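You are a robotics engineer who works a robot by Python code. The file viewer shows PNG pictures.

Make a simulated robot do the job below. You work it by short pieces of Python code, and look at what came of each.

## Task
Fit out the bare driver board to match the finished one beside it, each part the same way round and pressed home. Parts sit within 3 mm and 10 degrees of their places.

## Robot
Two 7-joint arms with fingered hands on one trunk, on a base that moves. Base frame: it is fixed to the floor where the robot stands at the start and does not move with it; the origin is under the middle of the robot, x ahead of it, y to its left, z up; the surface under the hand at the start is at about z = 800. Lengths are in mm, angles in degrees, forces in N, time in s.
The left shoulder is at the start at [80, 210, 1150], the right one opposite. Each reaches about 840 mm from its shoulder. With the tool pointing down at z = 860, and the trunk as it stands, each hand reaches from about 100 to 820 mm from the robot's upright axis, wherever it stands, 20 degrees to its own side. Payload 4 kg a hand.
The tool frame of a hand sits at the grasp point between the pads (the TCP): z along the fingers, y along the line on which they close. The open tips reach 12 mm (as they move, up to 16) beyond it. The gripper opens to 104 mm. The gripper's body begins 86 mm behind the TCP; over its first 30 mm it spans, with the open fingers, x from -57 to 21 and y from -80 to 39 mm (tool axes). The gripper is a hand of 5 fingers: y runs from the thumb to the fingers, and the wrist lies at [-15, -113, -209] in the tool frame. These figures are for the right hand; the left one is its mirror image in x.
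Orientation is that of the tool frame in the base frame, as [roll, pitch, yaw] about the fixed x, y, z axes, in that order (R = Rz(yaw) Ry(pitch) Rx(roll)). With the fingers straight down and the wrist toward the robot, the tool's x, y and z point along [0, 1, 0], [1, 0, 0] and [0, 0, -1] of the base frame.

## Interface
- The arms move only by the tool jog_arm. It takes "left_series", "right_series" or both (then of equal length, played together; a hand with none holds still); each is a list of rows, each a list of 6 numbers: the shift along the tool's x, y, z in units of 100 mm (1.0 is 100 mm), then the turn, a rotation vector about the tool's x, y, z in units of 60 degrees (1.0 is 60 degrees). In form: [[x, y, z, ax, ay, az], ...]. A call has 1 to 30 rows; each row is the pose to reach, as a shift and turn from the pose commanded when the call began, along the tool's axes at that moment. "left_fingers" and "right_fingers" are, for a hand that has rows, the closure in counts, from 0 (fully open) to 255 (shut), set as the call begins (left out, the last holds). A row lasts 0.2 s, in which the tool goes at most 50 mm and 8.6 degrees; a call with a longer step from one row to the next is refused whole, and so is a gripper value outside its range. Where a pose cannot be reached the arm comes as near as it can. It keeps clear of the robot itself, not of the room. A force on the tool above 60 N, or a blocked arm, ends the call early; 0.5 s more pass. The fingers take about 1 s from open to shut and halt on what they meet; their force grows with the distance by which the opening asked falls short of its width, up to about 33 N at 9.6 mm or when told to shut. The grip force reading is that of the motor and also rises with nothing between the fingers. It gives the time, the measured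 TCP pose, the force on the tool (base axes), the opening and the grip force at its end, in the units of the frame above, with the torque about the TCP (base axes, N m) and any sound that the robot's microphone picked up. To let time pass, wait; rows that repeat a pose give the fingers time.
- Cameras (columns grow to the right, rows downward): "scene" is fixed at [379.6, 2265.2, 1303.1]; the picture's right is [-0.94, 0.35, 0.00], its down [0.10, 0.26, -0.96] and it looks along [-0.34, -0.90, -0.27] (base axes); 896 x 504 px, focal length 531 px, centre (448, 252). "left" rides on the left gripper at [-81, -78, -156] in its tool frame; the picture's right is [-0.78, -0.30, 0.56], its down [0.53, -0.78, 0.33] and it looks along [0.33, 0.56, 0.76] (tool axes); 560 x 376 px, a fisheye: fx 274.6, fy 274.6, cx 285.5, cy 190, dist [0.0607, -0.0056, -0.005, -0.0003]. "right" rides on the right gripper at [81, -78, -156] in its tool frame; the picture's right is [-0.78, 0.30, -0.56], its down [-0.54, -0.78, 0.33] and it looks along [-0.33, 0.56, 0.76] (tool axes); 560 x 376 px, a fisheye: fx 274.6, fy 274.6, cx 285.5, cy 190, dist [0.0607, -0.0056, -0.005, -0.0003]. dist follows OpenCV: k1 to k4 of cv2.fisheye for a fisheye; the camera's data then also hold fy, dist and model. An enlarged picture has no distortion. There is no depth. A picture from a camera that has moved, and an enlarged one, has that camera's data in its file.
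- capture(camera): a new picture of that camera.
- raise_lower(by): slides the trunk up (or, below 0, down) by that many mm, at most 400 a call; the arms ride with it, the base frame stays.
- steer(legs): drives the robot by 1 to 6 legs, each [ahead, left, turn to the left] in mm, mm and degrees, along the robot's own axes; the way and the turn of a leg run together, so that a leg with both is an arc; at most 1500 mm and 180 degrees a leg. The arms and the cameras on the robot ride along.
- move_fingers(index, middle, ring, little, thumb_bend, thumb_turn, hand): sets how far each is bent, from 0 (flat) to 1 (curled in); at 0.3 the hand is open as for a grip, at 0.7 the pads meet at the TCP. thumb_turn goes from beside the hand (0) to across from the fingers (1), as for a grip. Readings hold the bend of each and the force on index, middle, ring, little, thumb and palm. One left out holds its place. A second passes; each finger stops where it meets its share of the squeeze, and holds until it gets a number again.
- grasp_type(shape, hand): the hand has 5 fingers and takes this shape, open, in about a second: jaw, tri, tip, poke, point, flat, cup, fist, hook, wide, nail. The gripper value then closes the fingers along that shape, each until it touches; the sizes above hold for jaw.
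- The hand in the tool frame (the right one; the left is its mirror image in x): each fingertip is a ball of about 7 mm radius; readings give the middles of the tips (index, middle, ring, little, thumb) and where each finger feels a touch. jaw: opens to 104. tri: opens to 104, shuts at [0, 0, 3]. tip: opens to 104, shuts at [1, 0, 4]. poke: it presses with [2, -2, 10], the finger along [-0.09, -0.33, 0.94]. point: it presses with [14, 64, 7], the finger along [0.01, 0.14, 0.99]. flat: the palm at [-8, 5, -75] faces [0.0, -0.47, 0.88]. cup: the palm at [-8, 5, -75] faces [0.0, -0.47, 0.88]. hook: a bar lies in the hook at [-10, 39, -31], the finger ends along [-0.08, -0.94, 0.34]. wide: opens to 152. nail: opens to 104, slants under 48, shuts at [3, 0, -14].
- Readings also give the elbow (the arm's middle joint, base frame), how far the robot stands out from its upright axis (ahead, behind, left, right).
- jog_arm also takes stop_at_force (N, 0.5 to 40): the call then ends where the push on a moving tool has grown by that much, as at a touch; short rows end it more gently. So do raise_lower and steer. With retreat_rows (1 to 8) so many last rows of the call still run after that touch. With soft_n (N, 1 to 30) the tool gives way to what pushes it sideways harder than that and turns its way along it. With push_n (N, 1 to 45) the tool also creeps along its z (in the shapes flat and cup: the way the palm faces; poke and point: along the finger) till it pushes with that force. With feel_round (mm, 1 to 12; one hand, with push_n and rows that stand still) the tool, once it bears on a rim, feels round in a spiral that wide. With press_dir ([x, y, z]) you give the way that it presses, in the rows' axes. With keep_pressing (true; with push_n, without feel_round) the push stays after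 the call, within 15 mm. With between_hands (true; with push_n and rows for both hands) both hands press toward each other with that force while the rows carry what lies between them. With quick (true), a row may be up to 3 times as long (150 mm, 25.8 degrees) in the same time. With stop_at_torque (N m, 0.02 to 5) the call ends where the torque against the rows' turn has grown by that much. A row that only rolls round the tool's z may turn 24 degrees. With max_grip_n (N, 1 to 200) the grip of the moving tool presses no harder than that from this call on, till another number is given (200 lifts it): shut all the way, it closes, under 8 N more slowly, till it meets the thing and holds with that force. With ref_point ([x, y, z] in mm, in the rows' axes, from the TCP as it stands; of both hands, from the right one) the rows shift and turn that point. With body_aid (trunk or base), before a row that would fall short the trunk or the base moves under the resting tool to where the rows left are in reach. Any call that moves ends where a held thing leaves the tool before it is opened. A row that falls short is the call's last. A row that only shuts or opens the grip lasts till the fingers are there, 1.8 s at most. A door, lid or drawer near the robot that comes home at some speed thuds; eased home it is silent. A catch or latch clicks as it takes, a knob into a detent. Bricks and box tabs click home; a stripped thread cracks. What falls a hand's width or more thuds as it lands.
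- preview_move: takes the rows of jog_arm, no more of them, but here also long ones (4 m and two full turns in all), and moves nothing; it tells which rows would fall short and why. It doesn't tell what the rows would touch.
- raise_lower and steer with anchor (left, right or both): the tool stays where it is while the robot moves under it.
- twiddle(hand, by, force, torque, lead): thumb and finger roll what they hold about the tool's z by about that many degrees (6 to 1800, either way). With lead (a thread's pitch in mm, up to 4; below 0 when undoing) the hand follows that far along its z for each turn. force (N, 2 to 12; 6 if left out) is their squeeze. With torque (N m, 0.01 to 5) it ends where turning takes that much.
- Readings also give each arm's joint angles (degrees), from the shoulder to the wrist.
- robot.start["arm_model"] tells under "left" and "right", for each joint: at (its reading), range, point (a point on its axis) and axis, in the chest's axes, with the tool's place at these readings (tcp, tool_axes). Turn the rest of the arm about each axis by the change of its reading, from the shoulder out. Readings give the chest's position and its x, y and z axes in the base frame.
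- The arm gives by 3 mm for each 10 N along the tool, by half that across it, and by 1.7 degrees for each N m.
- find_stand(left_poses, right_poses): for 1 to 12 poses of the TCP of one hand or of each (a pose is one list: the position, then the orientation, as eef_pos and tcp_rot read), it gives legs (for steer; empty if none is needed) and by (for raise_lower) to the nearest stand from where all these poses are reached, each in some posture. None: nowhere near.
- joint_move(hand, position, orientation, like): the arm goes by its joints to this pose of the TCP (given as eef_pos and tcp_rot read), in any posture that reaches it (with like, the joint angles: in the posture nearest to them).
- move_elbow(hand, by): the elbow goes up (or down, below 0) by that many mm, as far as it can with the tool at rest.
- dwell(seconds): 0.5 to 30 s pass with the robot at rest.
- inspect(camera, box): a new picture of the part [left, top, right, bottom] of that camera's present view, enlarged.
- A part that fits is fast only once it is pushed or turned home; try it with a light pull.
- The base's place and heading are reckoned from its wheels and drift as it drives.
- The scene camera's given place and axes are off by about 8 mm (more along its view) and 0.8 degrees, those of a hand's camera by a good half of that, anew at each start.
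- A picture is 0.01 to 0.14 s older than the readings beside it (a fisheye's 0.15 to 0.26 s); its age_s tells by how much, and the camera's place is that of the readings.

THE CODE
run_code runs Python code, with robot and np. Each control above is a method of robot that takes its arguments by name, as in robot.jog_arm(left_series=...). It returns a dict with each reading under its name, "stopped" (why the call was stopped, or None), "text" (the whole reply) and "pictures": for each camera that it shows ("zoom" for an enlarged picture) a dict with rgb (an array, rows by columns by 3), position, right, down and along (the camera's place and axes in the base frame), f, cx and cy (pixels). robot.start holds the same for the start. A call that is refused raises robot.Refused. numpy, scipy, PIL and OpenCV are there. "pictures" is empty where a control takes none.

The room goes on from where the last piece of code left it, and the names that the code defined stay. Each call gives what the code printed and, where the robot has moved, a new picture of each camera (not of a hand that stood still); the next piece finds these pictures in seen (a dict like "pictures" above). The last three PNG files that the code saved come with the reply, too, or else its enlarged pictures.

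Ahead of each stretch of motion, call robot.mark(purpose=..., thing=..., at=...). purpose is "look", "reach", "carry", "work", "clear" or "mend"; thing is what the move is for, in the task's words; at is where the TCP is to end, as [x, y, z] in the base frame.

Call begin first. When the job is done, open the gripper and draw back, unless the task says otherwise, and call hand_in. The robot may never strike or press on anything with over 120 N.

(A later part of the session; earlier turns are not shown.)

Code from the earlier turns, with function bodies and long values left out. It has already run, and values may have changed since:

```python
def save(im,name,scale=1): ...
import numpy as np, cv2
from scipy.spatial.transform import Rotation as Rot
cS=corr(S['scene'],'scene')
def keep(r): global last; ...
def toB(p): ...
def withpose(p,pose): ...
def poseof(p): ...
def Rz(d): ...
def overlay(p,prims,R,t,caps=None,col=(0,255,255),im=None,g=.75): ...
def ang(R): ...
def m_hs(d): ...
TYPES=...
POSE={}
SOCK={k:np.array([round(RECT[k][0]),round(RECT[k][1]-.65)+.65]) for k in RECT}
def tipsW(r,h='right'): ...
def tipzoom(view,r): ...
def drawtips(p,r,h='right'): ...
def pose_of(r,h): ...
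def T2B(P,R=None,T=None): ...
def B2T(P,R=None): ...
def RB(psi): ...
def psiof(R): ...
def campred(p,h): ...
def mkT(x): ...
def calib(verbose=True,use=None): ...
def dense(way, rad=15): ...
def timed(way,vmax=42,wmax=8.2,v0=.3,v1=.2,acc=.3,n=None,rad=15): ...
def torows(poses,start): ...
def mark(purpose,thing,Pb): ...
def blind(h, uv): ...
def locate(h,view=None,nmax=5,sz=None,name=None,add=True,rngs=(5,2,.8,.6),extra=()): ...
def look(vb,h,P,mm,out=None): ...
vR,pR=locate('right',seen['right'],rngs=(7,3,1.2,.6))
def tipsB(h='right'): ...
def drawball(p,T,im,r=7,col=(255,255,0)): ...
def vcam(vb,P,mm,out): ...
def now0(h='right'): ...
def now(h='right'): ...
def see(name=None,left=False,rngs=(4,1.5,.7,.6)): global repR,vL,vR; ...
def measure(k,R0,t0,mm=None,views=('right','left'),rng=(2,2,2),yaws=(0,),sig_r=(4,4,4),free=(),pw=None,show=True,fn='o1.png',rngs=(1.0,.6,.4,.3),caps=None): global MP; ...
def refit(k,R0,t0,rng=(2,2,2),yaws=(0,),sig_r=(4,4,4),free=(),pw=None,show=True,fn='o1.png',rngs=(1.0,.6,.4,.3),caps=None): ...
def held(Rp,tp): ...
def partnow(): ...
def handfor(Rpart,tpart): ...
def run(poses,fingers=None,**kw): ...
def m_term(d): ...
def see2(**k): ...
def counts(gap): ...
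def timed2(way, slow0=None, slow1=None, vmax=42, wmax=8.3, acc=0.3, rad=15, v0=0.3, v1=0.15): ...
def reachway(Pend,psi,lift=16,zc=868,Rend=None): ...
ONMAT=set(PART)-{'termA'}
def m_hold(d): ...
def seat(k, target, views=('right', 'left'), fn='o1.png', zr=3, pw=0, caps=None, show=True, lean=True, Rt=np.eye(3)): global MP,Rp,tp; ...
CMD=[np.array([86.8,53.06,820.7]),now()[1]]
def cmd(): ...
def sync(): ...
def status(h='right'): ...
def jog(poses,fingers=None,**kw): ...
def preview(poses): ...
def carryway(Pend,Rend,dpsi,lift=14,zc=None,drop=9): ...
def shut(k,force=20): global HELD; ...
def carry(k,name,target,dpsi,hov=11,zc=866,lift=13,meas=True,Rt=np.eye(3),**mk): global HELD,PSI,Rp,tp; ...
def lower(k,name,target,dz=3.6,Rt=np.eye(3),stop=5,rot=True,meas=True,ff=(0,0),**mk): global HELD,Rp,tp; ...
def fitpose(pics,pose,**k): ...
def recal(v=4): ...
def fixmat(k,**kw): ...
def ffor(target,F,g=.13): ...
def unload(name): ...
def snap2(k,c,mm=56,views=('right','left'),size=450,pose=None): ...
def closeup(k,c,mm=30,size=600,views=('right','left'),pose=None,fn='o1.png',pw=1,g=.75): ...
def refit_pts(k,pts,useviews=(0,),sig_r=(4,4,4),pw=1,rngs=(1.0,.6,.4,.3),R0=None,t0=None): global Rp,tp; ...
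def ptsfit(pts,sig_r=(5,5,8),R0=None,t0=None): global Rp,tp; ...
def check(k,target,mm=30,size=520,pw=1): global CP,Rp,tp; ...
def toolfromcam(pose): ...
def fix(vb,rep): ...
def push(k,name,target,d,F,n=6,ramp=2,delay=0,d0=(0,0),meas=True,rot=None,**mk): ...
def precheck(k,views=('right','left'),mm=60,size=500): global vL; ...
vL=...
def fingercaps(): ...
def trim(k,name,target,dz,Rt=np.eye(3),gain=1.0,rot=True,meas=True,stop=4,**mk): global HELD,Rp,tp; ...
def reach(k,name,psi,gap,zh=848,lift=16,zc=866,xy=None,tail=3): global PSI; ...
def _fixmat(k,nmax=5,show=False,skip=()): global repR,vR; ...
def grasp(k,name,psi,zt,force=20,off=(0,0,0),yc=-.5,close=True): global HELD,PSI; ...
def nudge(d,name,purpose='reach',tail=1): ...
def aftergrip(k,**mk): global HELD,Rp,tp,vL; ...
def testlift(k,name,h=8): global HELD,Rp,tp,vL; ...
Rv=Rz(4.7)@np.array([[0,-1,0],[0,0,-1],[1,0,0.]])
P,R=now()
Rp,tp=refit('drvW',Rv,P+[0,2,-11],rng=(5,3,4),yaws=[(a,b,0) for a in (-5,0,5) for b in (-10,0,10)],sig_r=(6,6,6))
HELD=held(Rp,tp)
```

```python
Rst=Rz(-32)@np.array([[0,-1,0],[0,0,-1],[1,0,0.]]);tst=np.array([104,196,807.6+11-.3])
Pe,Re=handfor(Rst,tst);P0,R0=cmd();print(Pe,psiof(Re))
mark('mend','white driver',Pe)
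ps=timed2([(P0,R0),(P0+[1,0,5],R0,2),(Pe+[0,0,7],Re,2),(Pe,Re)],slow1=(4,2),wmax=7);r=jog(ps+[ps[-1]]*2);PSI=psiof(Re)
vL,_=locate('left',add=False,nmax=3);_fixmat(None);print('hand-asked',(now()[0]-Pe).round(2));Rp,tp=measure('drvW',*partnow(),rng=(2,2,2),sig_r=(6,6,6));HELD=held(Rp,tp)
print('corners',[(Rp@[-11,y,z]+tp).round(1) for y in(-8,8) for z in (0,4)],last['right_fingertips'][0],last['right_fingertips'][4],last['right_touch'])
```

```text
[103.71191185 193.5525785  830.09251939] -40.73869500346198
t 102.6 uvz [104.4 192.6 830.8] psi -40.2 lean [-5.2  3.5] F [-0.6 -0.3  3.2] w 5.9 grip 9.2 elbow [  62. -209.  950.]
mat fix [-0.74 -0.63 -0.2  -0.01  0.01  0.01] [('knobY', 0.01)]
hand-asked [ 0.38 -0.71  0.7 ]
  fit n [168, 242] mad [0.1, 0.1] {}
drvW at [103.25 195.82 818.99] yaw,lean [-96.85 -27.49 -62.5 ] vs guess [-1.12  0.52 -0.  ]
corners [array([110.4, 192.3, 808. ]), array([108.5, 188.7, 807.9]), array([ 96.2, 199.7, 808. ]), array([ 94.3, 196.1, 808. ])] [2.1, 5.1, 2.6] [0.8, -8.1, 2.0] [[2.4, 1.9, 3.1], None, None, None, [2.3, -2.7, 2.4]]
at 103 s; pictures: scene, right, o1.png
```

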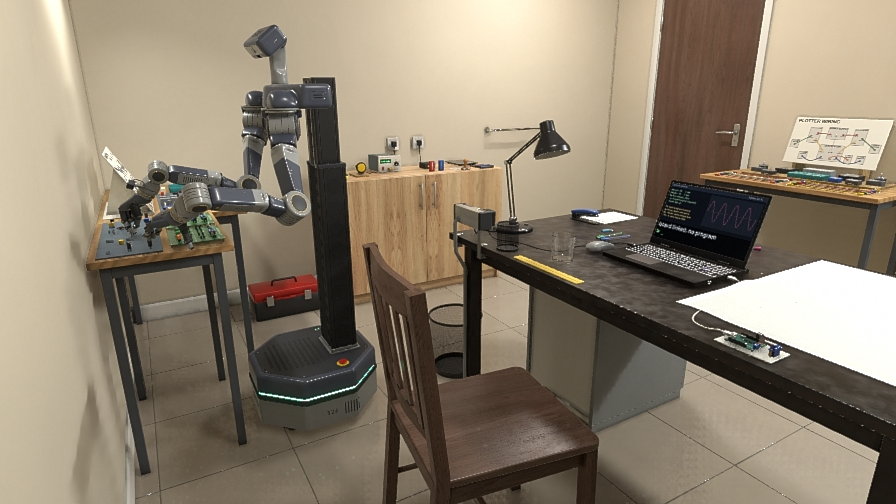

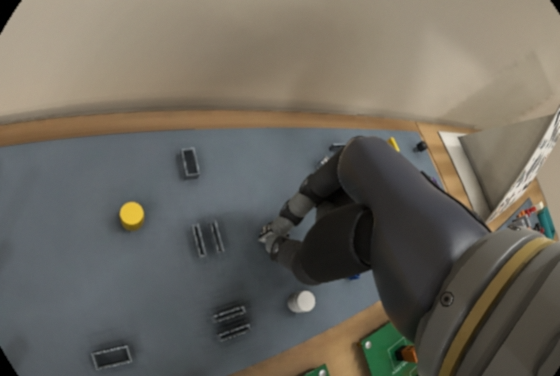

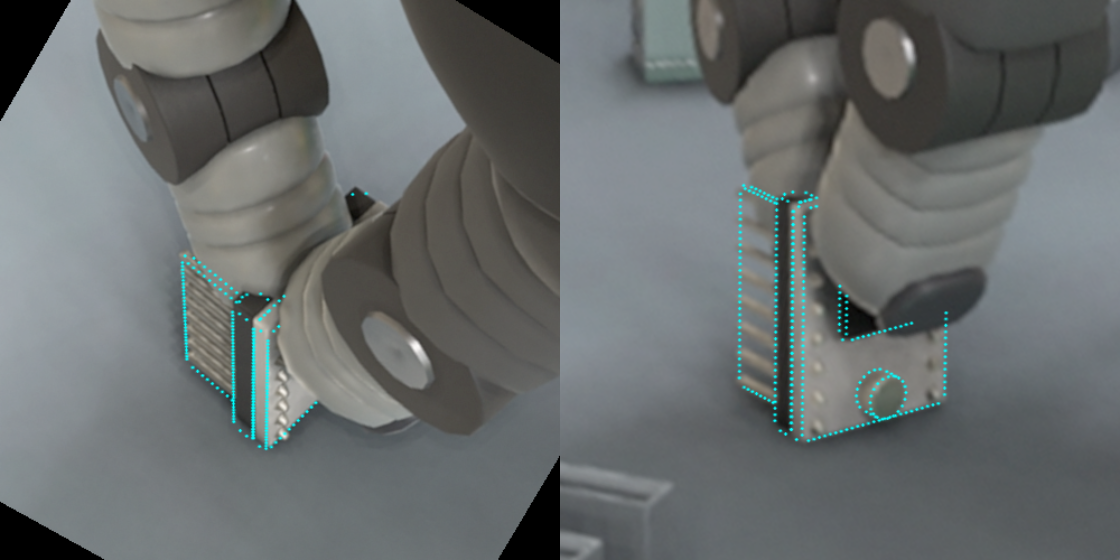

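```python
sync();P,R=cmd();mark('mend','white driver',P)
r=jog([(P+[0,0,1.0],R)]*4,counts(36))
vL,_=locate('left',add=False,nmax=3);_fixmat(None);print(now()[0].round(1),last['right_finger forces'])
MP=[look(v_,h,tp,56,560) for v_,h in((vR,'right'),(vL,'left'))];n_=-Rp[:,2];ax=np.cross([0,0,1],n_)
Rp,tp=refit('drvW',Rp,tp,rng=(3,3,1.2),yaws=[tuple(ax*a) for a in (0,7,14)],sig_r=(6,6,6));print(Rp.round(2),tipsB()[[0,4]].round(1))
```

```text
t 103.9 uvz [104.2 193.2 831.2] psi -40.3 lean [-5.1  3.7] F [-0.4  0.1  1. ] w 42.9 grip 0.1 elbow [  66. -208.  949.]
mat fix [-0.68 -0.63 -0.2  -0.01  0.01  0.01] [('knobY', 0.01)]
[104.2 193.3 831.3] [0.8, 0.1, 0.0, 0.1, 0.0, 0.1]
  fit n [82, 134] mad [0.11, 0.13] {}
drvW at [105.68 198.87 818.31] yaw,lean [ 62.88 -26.5  -60.27] vs guess [ 2.43  3.05 -0.69]
[[ 0.1  -0.89 -0.45]
 [ 0.19  0.46 -0.87]
 [ 0.98 -0.    0.22]] [[125.8 218.2 828.4]
 [ 88.1 174.7 828.9]]
at 105 s; pictures: scene, right, o1.png
```

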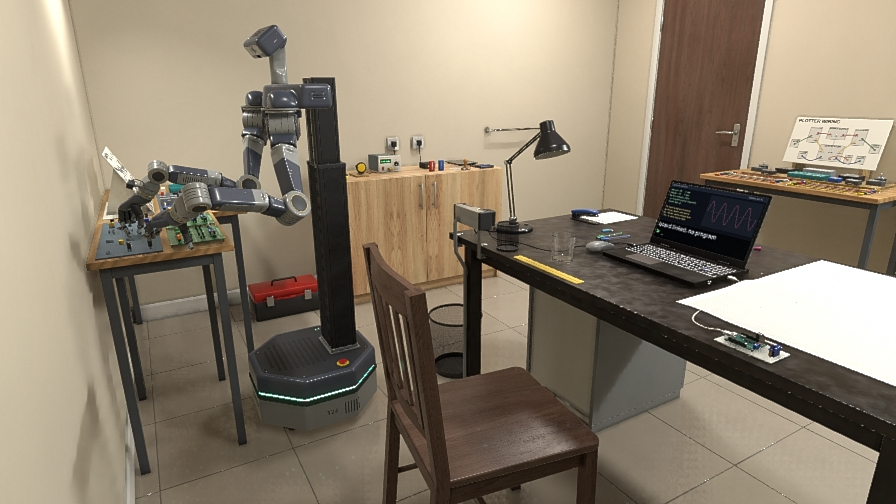

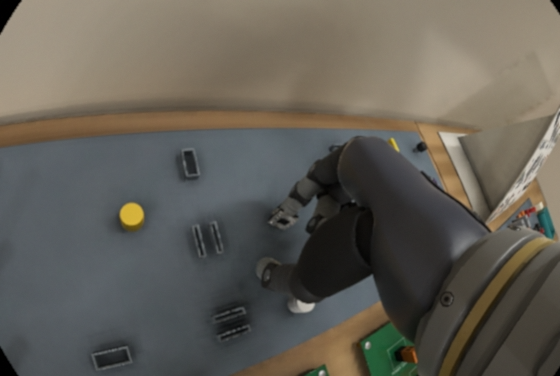

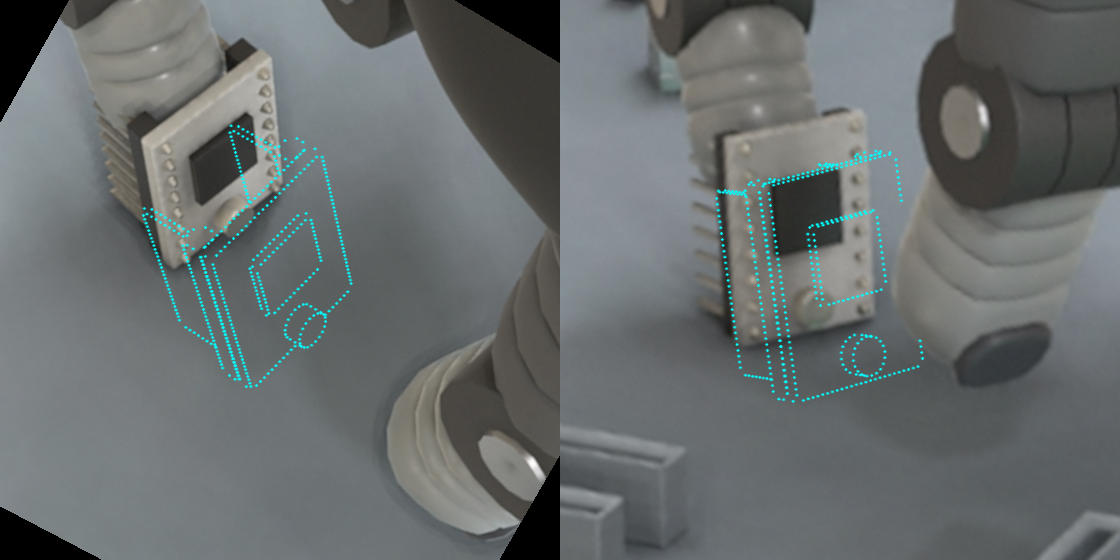

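```python
Ti=tipsB()[0];MP=[look(v_,h,Ti-[2,3,6],56,560) for v_,h in((vR,'right'),(vL,'left'))]
R0=Rz(-28)@np.array([[0,-1,0],[0,0,-1],[1,0,0.]]);n_=-R0[:,2];ax=np.cross([0,0,1],n_)
Rp,tp=refit('drvW',R0,Ti-n_*4-[0,0,8],rng=(5,5,3),yaws=[tuple(ax*a+[0,0,b]) for a in (-16,-8,0,8) for b in (-6,0,6)],sig_r=(8,8,8),caps=[]);print(Rp.round(2),'tip in part',(Rp.T@(Ti-tp)).round(1))
print('corners',[(Rp@[-11,y,z]+tp).round(1) for y in(-8,8) for z in (0,4)])
mod,d=TYPES['drv'];ims=[]
for p in MP: im=overlay(p,mod(d),Rp,tp,[]);drawball(p,Ti,im,6.5);ims.append(im)
save(np.hstack(ims),'o1.png');save(look(withpose(cS,poseof(toB(cS))),'scene',now()[0]+[0,0,30],200,500),'o2.png')
```

```text
fit n [318, 350] mad [0.11, 0.1] {}
drvW at [118.71 209.33 817.87] yaw,lean [ 52.69 -32.08 -57.42] vs guess [-5.24 -5.29 -2.49]
[[ 0.05 -0.85 -0.53]
 [ 0.07  0.53 -0.84]
 [ 1.    0.01  0.09]] tip in part [ 11.5  -1.2 -10.3]
corners [array([124.9, 204.3, 806.8]), array([122.8, 200.9, 807.2]), array([111.3, 212.8, 807. ]), array([109.2, 209.4, 807.3])]
at 105 s; pictures: o1.png, o2.png
```

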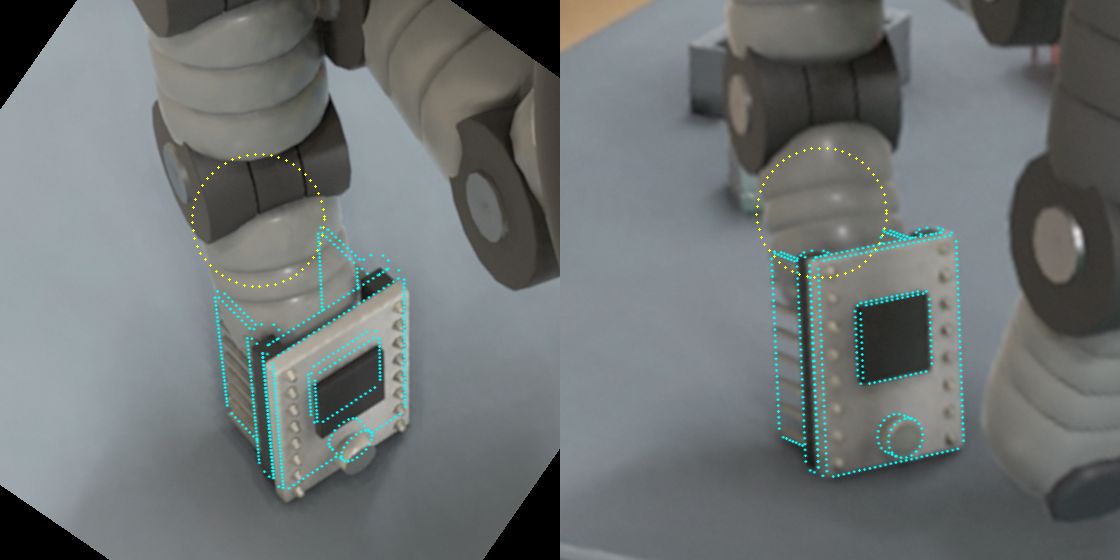

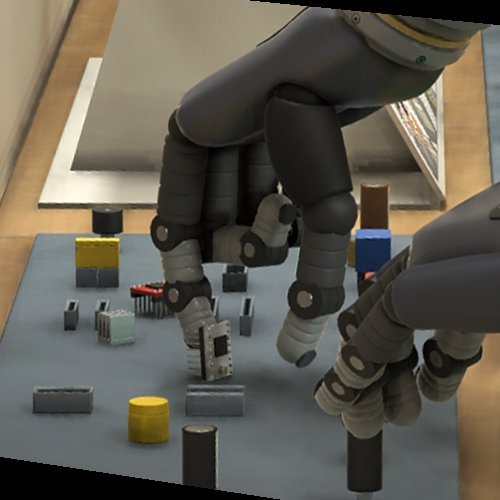

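```python
r=keep(robot.dwell(seconds=0.5));status();print(last['right_finger forces'],last['right_fingertips'][0],last['right_fingertips'][4],last.get('right_touch'),last['right_bend'])
vL,_=locate('left',add=False,nmax=3);_fixmat(None)
def onfinger(Rg,tg_,rng=(4,4,3),angs=(-16,-8,0,8,16),mm=56):
    global MP,Rp,tp
    Ti=tipsB()[0];MP=[look(v_,h,(Ti+tg_)/2,mm,mm*10) for v_,h in((vR,'right'),(vL,'left'))];ax=-Rg[:,1]*-1
    Rp,tp=refit('drvW',Rg,tg_,rng=rng,yaws=[tuple(ax*a+[0,0,b]) for a in angs for b in (-6,0,6)],sig_r=(8,8,8),caps=[]);print(Rp.round(2),'tilt %.0f'%np.degrees(np.arccos(Rp[2,0])),'tip',Ti.round(1),'tip in part',(Rp.T@(Ti-tp)).round(1))
    print('low corners',[(Rp@[-11,y,z]+tp).round(1) for y in(-8,8) for z in (0,4)],'pin tips',[(Rp@[-9.3,y,-7]+tp).round(1) for y in(-6.4,6.4)])
    mod,d=TYPES['drv'];ims=[]
    for p in MP: im=overlay(p,mod(d),Rp,tp,[]);drawball(p,Ti,im,6.5);ims.append(cv2.resize(im,(560,560)))
    save(np.hstack(ims),'o1.png');save(look(withpose(cS,poseof(toB(cS))),'scene',now()[0]+[0,0,15],140,500),'o2.png')
onfinger(Rp,tp+[2,3,0],rng=(6,6,3))
```

```text
t 105.4 uvz [104.1 193.3 831.4] psi -40.3 lean [-5.1  3.7] F [ 0.3 -0.3  0.3] w 36.1 grip 0.1 elbow [  66. -208.  949.]
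[0.6, 0.0, 0.1, 0.1, 0.0, 0.1] [0.0, 25.2, 4.2] [0.5, -26.0, 3.0] [[0.3, 24.8, 3.3], None, None, None, None] [0.56, 0.93, 0.95, 0.96, 0.55, 1.0]
mat fix [-0.67 -0.65 -0.2  -0.01  0.01  0.01] [('knobY', 0.01)]
  fit n [375, 290] mad [0.08, 0.11] {}
drvW at [116.38 207.86 818.73] yaw,lean [ 63.83 -33.05 -56.7 ] vs guess [-4.33 -4.47  0.86]
[[ 0.03 -0.84 -0.55]
 [ 0.06  0.55 -0.84]
 [ 1.   -0.01  0.06]] tilt 4 tip [120.1 212.7 826.9] tip in part [ 8.5 -0.5 -5.6]
low corners [array([122.8, 202.9, 807.8]), array([120.6, 199.5, 808.1]), array([109.4, 211.6, 807.7]), array([107.2, 208.3, 807.9])] pin tips [array([125.3, 209.7, 809.1]), array([114.6, 216.7, 809. ])]
at 105 s; pictures: scene, o1.png, o2.png
```

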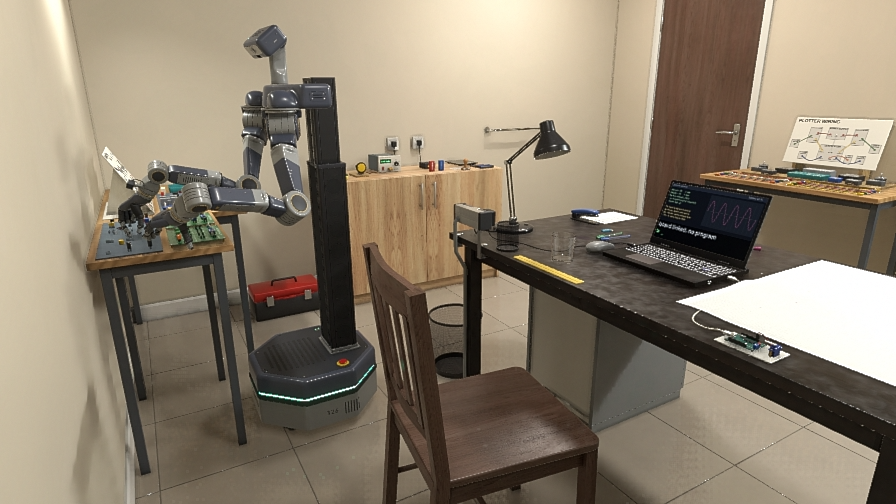

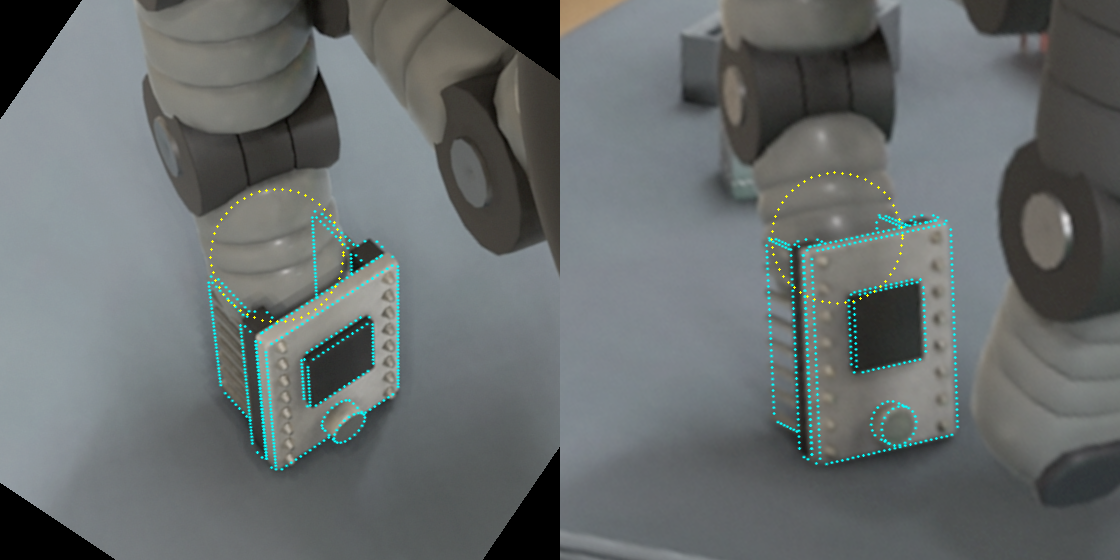

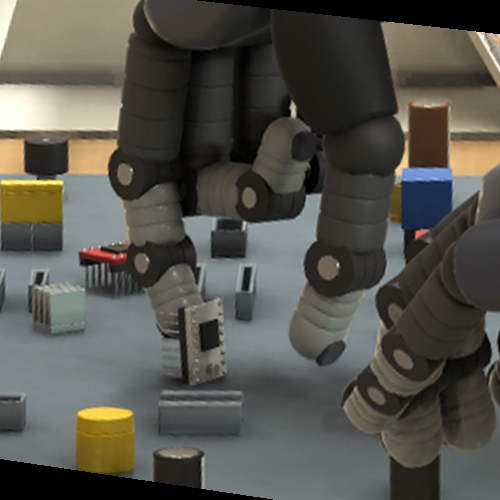

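```python
sync();P,R=cmd();n_=np.array([.55,.835,0]);path=[(2,-.9),(4.5,-1.7),(7,-2.7),(9.5,-3.9),(12,-5.4),(14,-7),(15.5,-8.5)]
ps=[(P+n_*s+[0,0,h],R) for s,h in path];mark('mend','white driver',ps[-1][0])
r=jog(ps+[ps[-1]]*3,stop_at_force=4);print(last['right_finger forces'])
vL,_=locate('left',add=False,nmax=3);_fixmat(None);print((now()[0]-ps[-1][0]).round(1))
ax=np.cross([0,0,1],n_);Rg=Rot.from_rotvec(np.radians(45)*ax).as_matrix()@Rp
onfinger(Rg,tipsB()[0]-Rg@[7,0,-5],rng=(4,4,3),angs=(-30,-20,-10,0,10,20))
```

```text
t 107.5 uvz [113.9 207.3 821.8] psi -40.3 lean [-5.1  3.6] F [ 0.4 -0.9 -0.9] w 38.1 grip 0.2 elbow [  66. -196.  952.]
[0.0, 0.1, 0.0, 0.0, 0.0, 0.0]
mat fix [-0.49 -0.4   0.98 -0.    0.   -0.05] [('knobY', 0.02), ('knobW', 0.02)]
[ 0.2  0.1 -1.3]
  fit n [376, 351] mad [0.05, 0.08] {}
drvW at [123.39 218.54 818.86] yaw,lean [ 53.14 -22.55 -31.19] vs guess [-0.72 -0.05  2.63]
[[ 0.46 -0.8  -0.38]
 [ 0.61  0.6  -0.52]
 [ 0.64  0.    0.76]] tilt 50 tip [128.8 225.8 817.1] tip in part [ 5.8  0.  -7.1]
low corners [array([124.8, 207. , 811.8]), array([123.2, 205. , 814.8]), array([111.9, 216.6, 811.8]), array([110.4, 214.5, 814.9])] pin tips [array([126.9, 212.7, 807.5]), array([116.7, 220.3, 807.5])]
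at 108 s; pictures: scene, right, o1.png, o2.png
```

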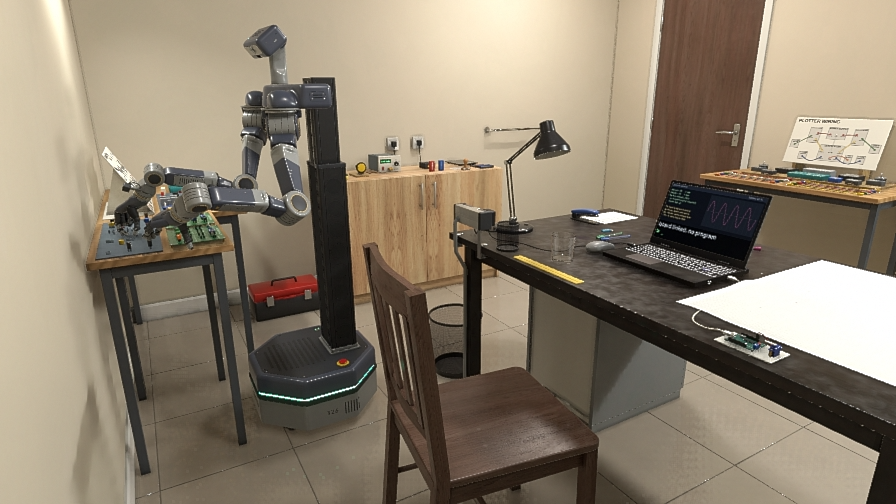

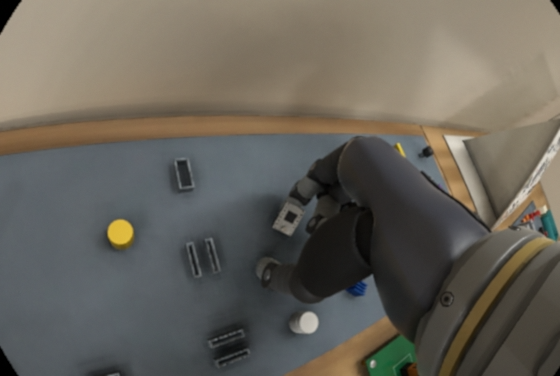

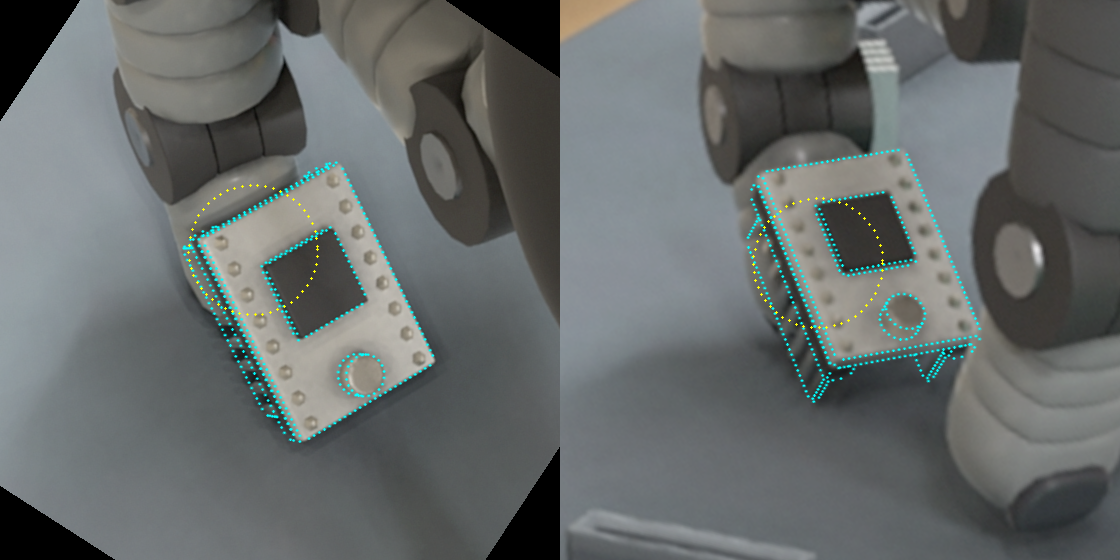

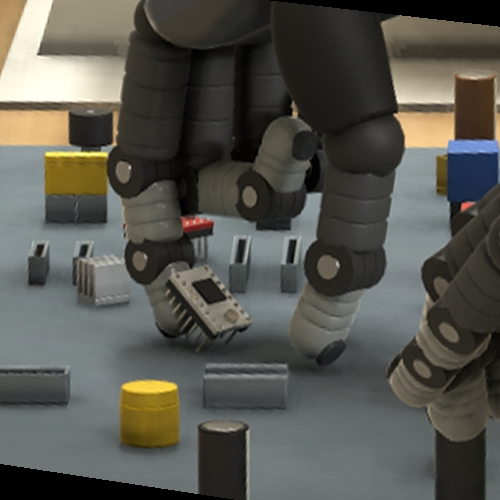

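```python
sync();P,R=cmd();mark('mend','white driver',P)
r=jog([(P,R)]*6,counts(76));print(last['right_finger forces'])
vL,_=locate('left',add=False,nmax=3);_fixmat(None)
MP=[look(v_,h,np.array([128,224,815]),64,640) for v_,h in((vR,'right'),(vL,'left'))]
Rp,tp=refit('drvW',Rz(53),np.array([127,224,814.6]),rng=(6,6,.4),yaws=(-8,-4,0,4,8),sig_r=(2,2,6))
```

```text
t 109.5 uvz [112.9 206.3 821.6] psi -40.1 lean [-5.1  3.6] F [-0.4  0.3  0.4] w 77.5 grip 0.0 elbow [  66. -196.  952.]
[0.3, 0.1, 0.1, 0.0, 0.0, 0.0]
mat fix [-0.47 -0.41  1.06 -0.    0.   -0.04] [('knobY', 0.02), ('knobW', 0.02)]
  fit n [286, 226] mad [0.08, 0.14] {}
drvW at [132.7  228.1  813.78] yaw,lean [41.86  1.51  0.58] vs guess [ 5.7   4.1  -0.82]
at 110 s; pictures: scene, right, o1.png
```

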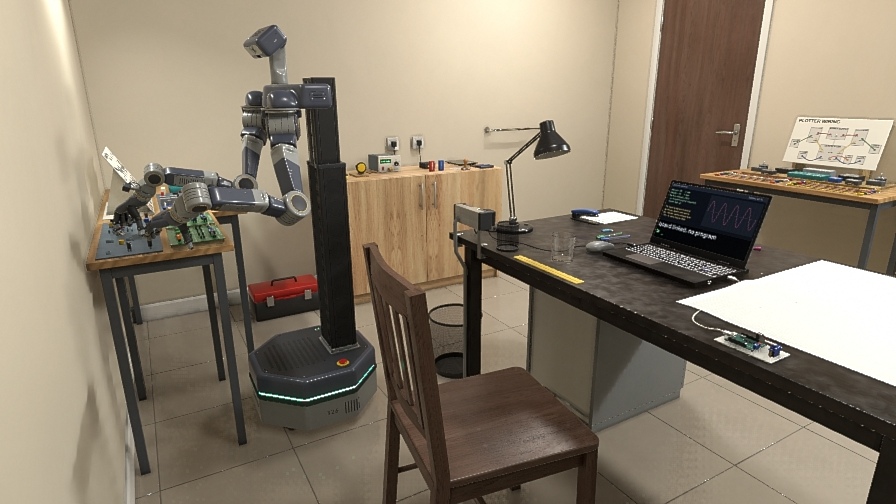

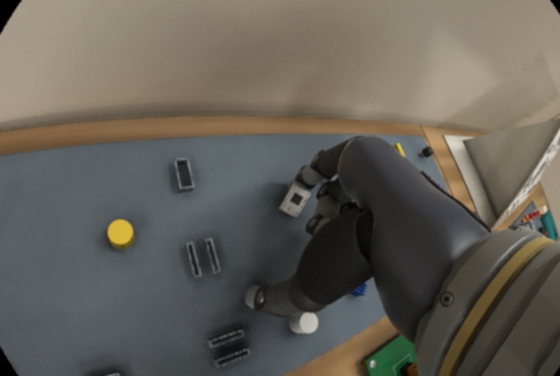

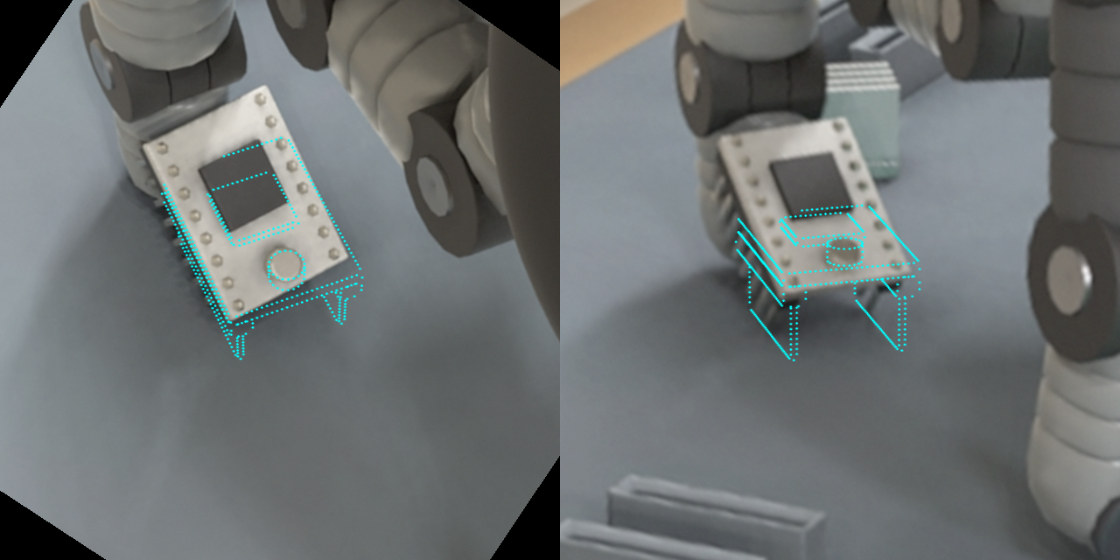

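```python
r=keep(robot.dwell(seconds=0.5));print(last['right_finger forces'],last['right_fingertips'][0],last['right_fingertips'][4],last.get('right_touch'),last['right_bend'])
vL,_=locate('left',add=False,nmax=3);_fixmat(None)
Rg=Rz(48)@Rot.from_euler('y',-32,degrees=True).as_matrix()
onfinger(Rg,tipsB()[0]-Rg@[9,0,-7],rng=(5,5,3),angs=(-12,-6,0,6,12))
```

```text
[0.1, 0.0, 0.1, 0.0, 0.1, 0.0] [1.0, 46.2, 3.7] [0.2, -47.2, 3.3] None [0.39, 0.93, 0.95, 0.96, 0.41, 1.0]
mat fix [-0.47 -0.4   1.06 -0.    0.   -0.04] [('knobY', 0.02), ('knobW', 0.02)]
  fit n [379, 359] mad [0.04, 0.11] {}
drvW at [133.91 231.2  818.8 ] yaw,lean [ 52.21 -21.79 -29.59] vs guess [-0.08 -2.76  0.  ]
[[ 0.48 -0.79 -0.37]
 [ 0.62  0.61 -0.49]
 [ 0.62  0.01  0.79]] tilt 52 tip [141.6 242.4 817.6] tip in part [ 9.9  0.7 -9.3]
low corners [array([135. , 219.5, 811.9]), array([133.5, 217.5, 815.1]), array([122.3, 229.2, 812.1]), array([120.8, 227.2, 815.2])] pin tips [array([137.1, 225. , 807.5]), array([127. , 232.8, 807.6])]
at 110 s; pictures: scene, o1.png, o2.png
```

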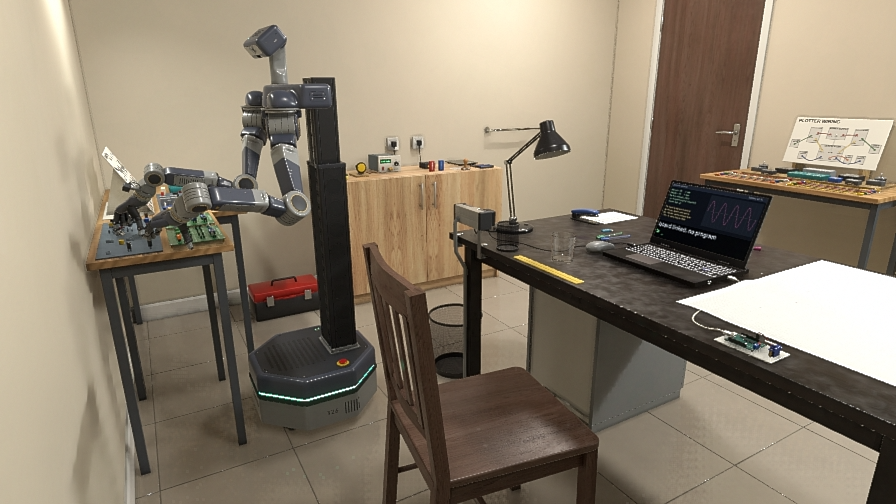

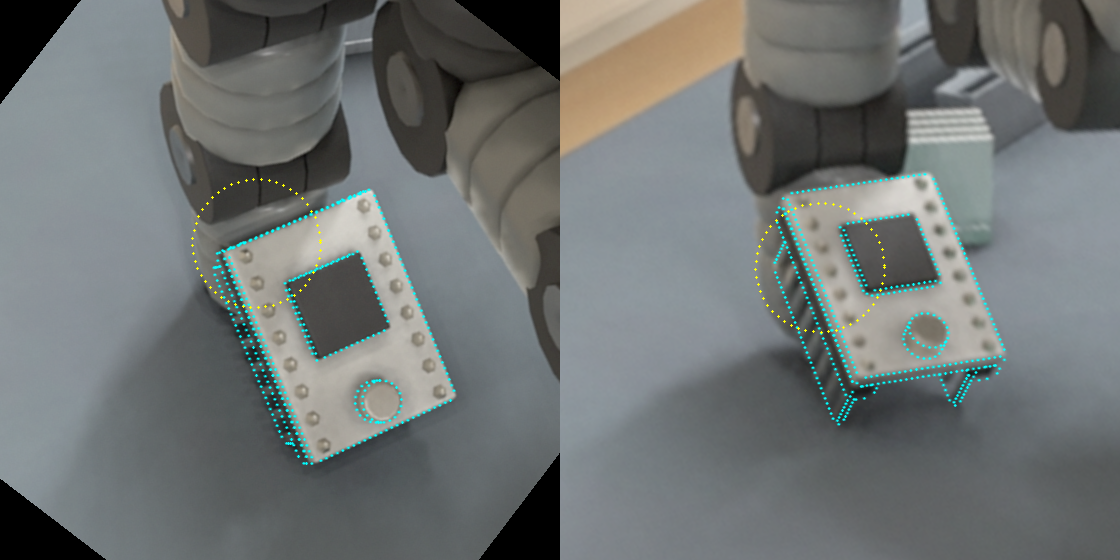

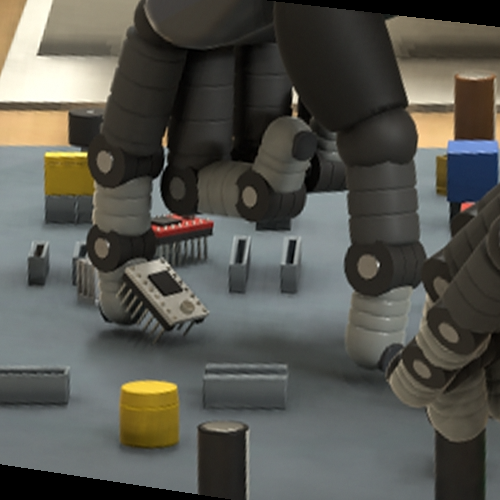

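```python
mark('mend','white driver',CMD[0]);r=keep(robot.move_fingers(index=0.26,hand='right'));status()
r=keep(robot.dwell(seconds=0.5));print(last['right_finger forces'],last['right_fingertips'][0],last.get('right_touch'),last['right_bend'],tipsB()[0].round(1))
vL,_=locate('left',add=False,nmax=3);_fixmat(None)
MP=[look(v_,h,np.array([140,238,815]),64,640) for v_,h in((vR,'right'),(vL,'left'))]
Rp,tp=refit('drvW',Rz(52),np.array([139,238,814.6]),rng=(7,7,.4),yaws=(-8,-4,0,4,8),sig_r=(2,2,6),caps=[])
```

```text
t 111.0 uvz [112.9 206.2 821.6] psi -40.1 lean [-5.1  3.6] F [-0.2  0.2 -1.2] w 86.9 grip 0.0 elbow [  66. -196.  952.]
[0.0, 0.1, 0.0, 0.0, 0.0, 0.0] [6.1, 57.7, 2.6] None [0.31, 0.93, 0.95, 0.96, 0.41, 0.98] [145.2 254.4 819.2]
mat fix [-0.47 -0.47  1.13 -0.01 -0.    0.03] [('knobY', 0.02), ('knobW', 0.02)]
  fit n [377, 374] mad [0.07, 0.09] {}
drvW at [137.11 237.49 815.53] yaw,lean [58.96 -2.55 -3.96] vs guess [-1.89 -0.51  0.93]
at 112 s; pictures: scene, right, o1.png
```

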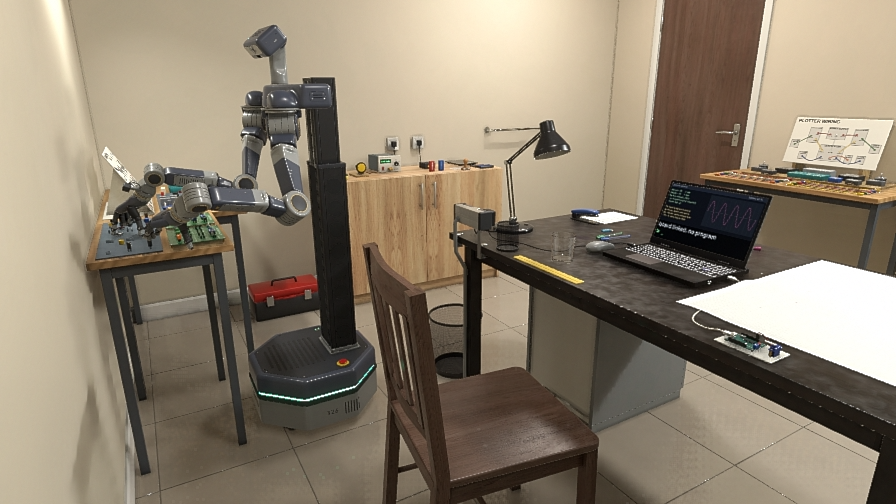

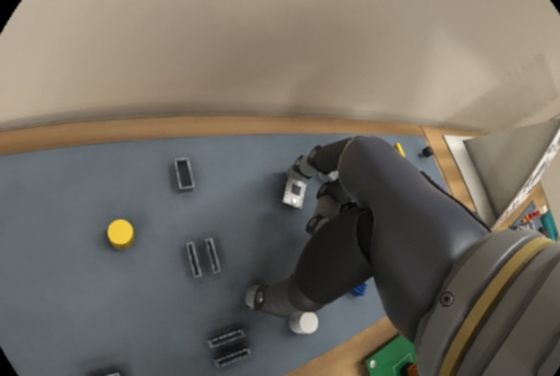

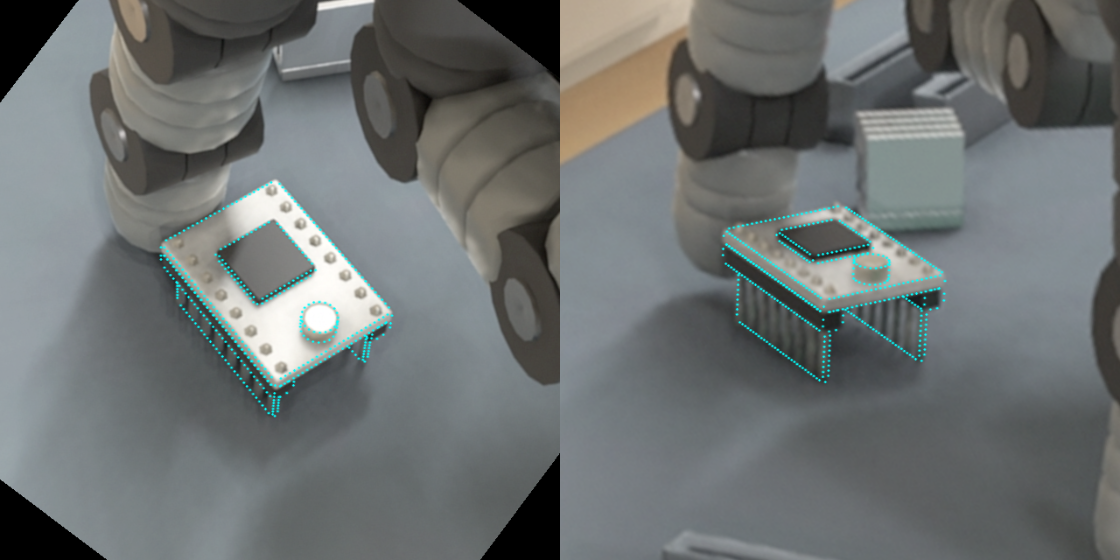

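```python
sync();P,R=cmd();n_=np.array([.52,.857,0]);ONMAT.add('drvW');POSE['drvW']=(Rz(59),np.array([137.4,238,814.6]))
mark('mend','white driver',P+n_*8+[0,0,26])
r=jog(timed2([(P,R),(P+n_*5,R,2),(P+n_*9+[0,0,10],R,3),(P+n_*14+[0,0,26],R)],vmax=12,acc=.5,v0=.5,v1=1.2))
Ph=np.r_[POSE['drvW'][1][:2],838];P,R=cmd();Rg=RB(59)
ps=timed2([(P,R),((P+Ph)/2+[0,0,8],Rot.from_rotvec(Rot.from_matrix(Rg@R.T).as_rotvec()*.55).as_matrix()@R,20),(Ph+[0,0,9],Rg,3),(Ph,Rg)],v0=1);ps+=[ps[-1]]*3
if preview(ps):
    mark('mend','white driver',Ph);r=run(ps,counts(25));PSI=59;print(last['right_shape'],last['right_fingertips'])
    vL,_=locate('left',add=False,nmax=3);_fixmat(None,skip=('drvW',));sync();print((now()[0]-Ph).round(2))
    Rp,tp=measure('drvW',*POSE['drvW'],rng=(3,3,.4),yaws=(-4,0,4),sig_r=(.5,.5,5));POSE['drvW']=(Rz(ang(Rp)[0]),tp.copy())
```

```text
t 113.0 uvz [119.6 218.  848.1] psi -40.1 lean [-5.1  3.6] F [0.9 0.3 0.9] w 94.5 grip 0.1 elbow [  59. -177.  964.]
t 116.9 uvz [137.5 236.  839.5] psi 58.6 lean [-0.2  0. ] F [-0.  -0.8  0.5] w 27.8 grip 0.1 elbow [151. -94. 990.]
tip [[1.0, 18.6, 3.8], [-9.5, -4.0, -46.9], [-24.7, -6.3, -55.2], [-35.8, -8.1, -62.3], [0.0, -21.1, 2.9]]
mat fix [-0.78  0.21 -0.44 -0.02  0.02  0.08] [('hsB', 0.04), ('termB', 0.03), ('knobY', 0.03), ('knobW', 0.07)]
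[ 0.26 -0.56  1.21]
  fit n [321, 362] mad [0.04, 0.07] {}
drvW at [137.06 237.61 814.84] yaw,lean [ 6.007e+01 -5.800e-01  2.000e-02] vs guess [-0.34 -0.39  0.24]
at 117 s; pictures: scene, right, o1.png
```

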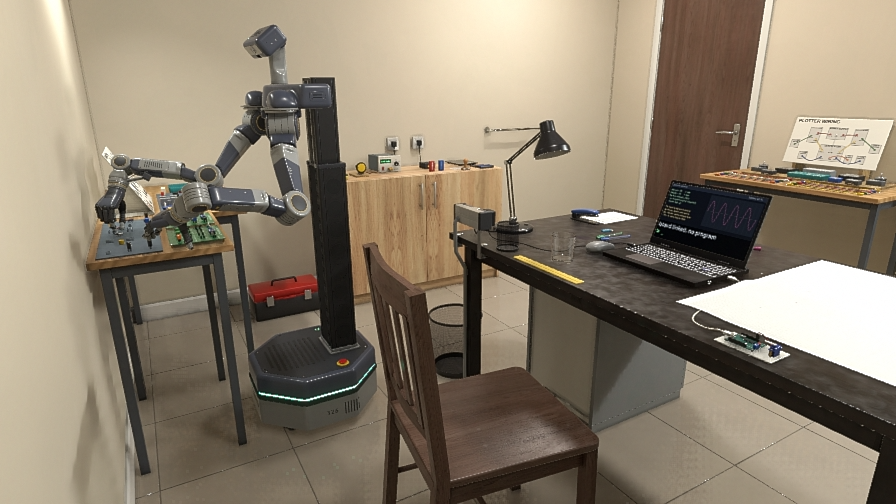

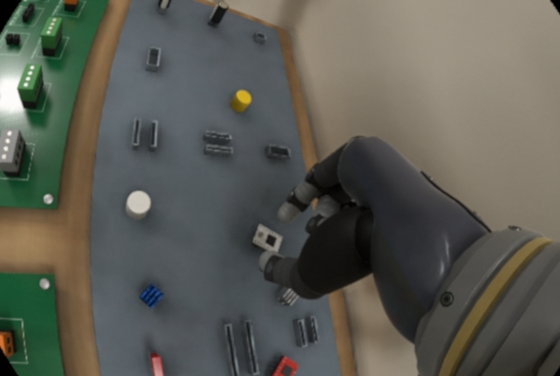

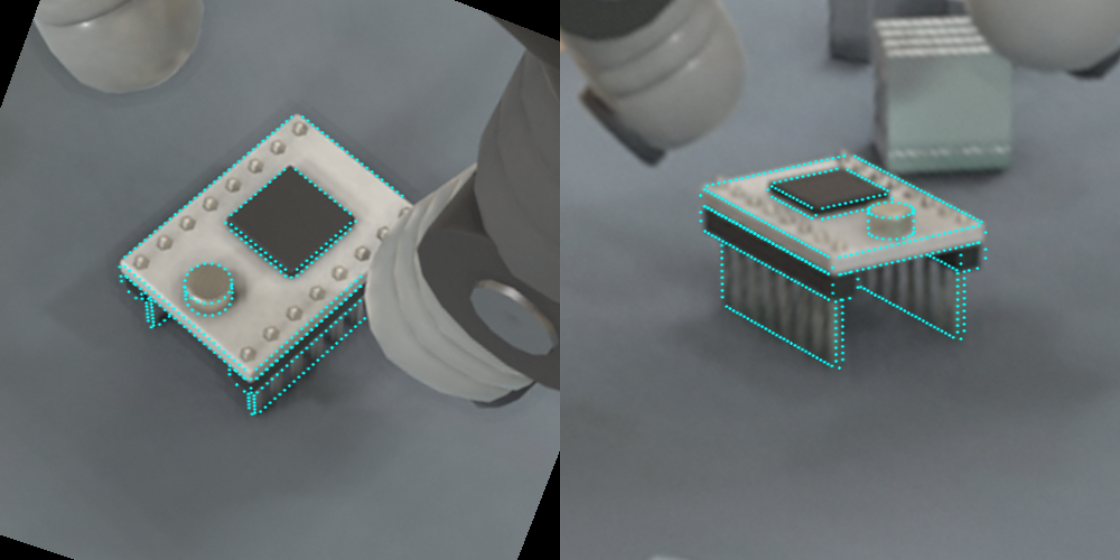

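```python
POSE['drvW']=(POSE['drvW'][0],np.r_[POSE['drvW'][1][:2],814.6])
if grasp('drvW','white driver',60,821.3,close=False):
    _fixmat('drvW');e=now()[0]-CMD[0];print('hand-asked',e.round(2))
    if abs(e[2])<.8 and np.linalg.norm(e[:2])<1.6 and shut('drvW',12): aftergrip('drvW')
```

```text
t 117.9 uvz [136.5 238.7 820.9] psi 60.0 lean [-0.  0.] F [ 0.7  0.6 -0.3] w 27.8 grip 0.0 elbow [154. -92. 989.]
mat fix [ 0.34  0.8   0.53  0.01  0.01 -0.03] [('drvW', 0.04), ('hsB', 0.08), ('knobY', 0.07), ('knobW', 0.06)]
hand-asked [-0.85  0.71 -0.2 ]
t 119.6 uvz [135.8 238.6 821.1] psi 60.0 lean [-0.2 -0.1] F [ 1.   0.1 -0.4] w 15.5 grip 12.3 elbow [154. -92. 989.]
touch [[0.9, 7.0, 2.9], None, None, None, [0.3, -9.3, 1.7]] tips [1.2, 11.9, 2.6] [0.1, -13.8, 1.5]
mat fix [ 0.14  0.79  0.58  0.02  0.02 -0.01] [('hsB', 0.05), ('knobY', 0.04), ('knobW', 0.09)]
  fit n [210, 210] mad [0.04, 0.13] {}
drvW at [136.76 237.83 815.62] yaw,lean [61.8  -1.46  0.66] vs guess [-0.3   0.22  0.22]
in hand [ 0.06 -1.43  5.55]
at 120 s; pictures: scene, right, o2.png
```

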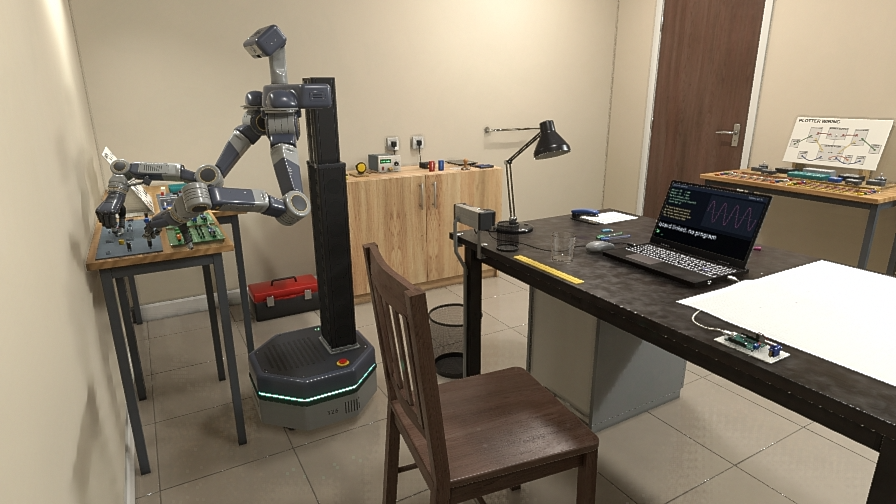

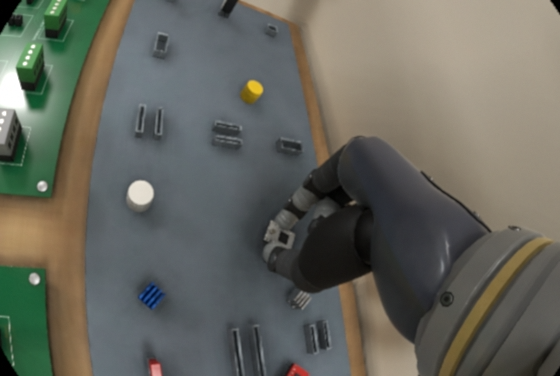

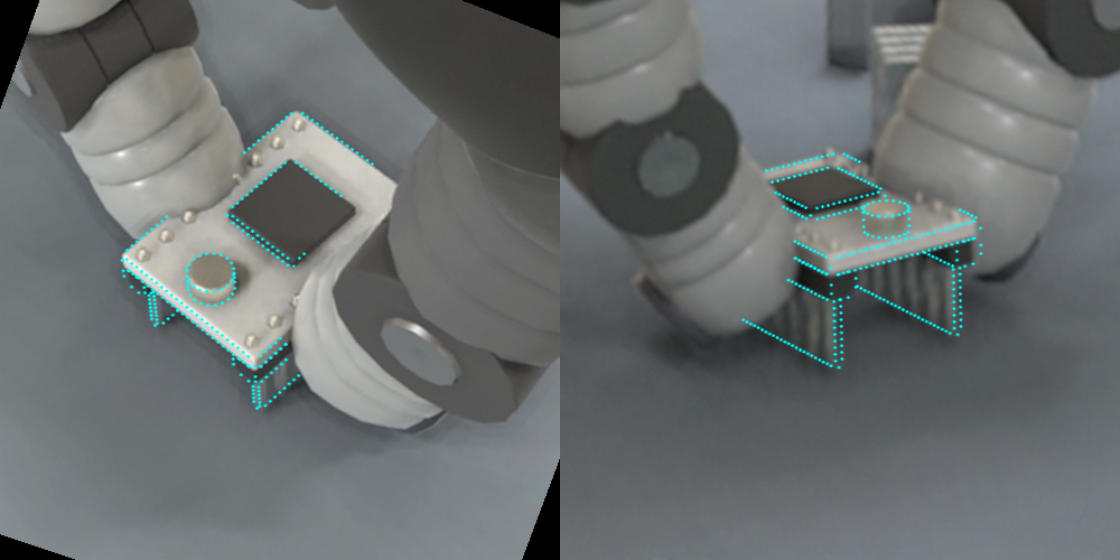

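```python
tg=np.r_[SOCK['drvF'],822.3]
def carry(k,name,target,dpsi,hov=11,zc=866,lift=13,meas=True,Rt=np.eye(3),tail=3,**mk):
    global PSI,Rp,tp,HELD
    Pe,Re=handfor(Rt,np.asarray(target,float)+[0,0,hov])
    ps=timed2(carryway(Pe,Re,dpsi,lift,zc),slow0=(6,5),slow1=(4,3));ps+=[ps[-1]]*tail
    if not preview(ps): return False
    mark('carry',name,Pe);r=run(ps);PSI+=dpsi;ONMAT.discard(k)
    if meas:
        see(left=True);sync();Rp,tp=measure(k,*partnow(),**mk);print('error to socket',(tp-target).round(2),'hand-asked',(now()[0]-Pe).round(2),'in hand',held(Rp,tp)[1].round(2))
    return True
carry('drvW','white driver to the feed driver sockets',tg,-60,hov=12,rng=(2,2,3))
```

```text
t 123.2 uvz [ 84.8 -16.4 836.9] psi -1.9 lean [-0.5  1.6] F [0.4 0.4 0.3] w 15.4 grip 11.6 elbow [ 269. -340.  899.]
  fit n [212, 226] mad [0.06, 0.06] {}
drvW at [ 85.6  -17.21 832.26] yaw,lean [-0.3   0.5   0.07] vs guess [-0.22  0.18 -0.57]
error to socket [1.6  1.14 9.96] hand-asked [ 1.82  0.96 -1.47] in hand [ 0.27 -1.28  6.13]
at 123 s; pictures: scene, right, o1.png
```

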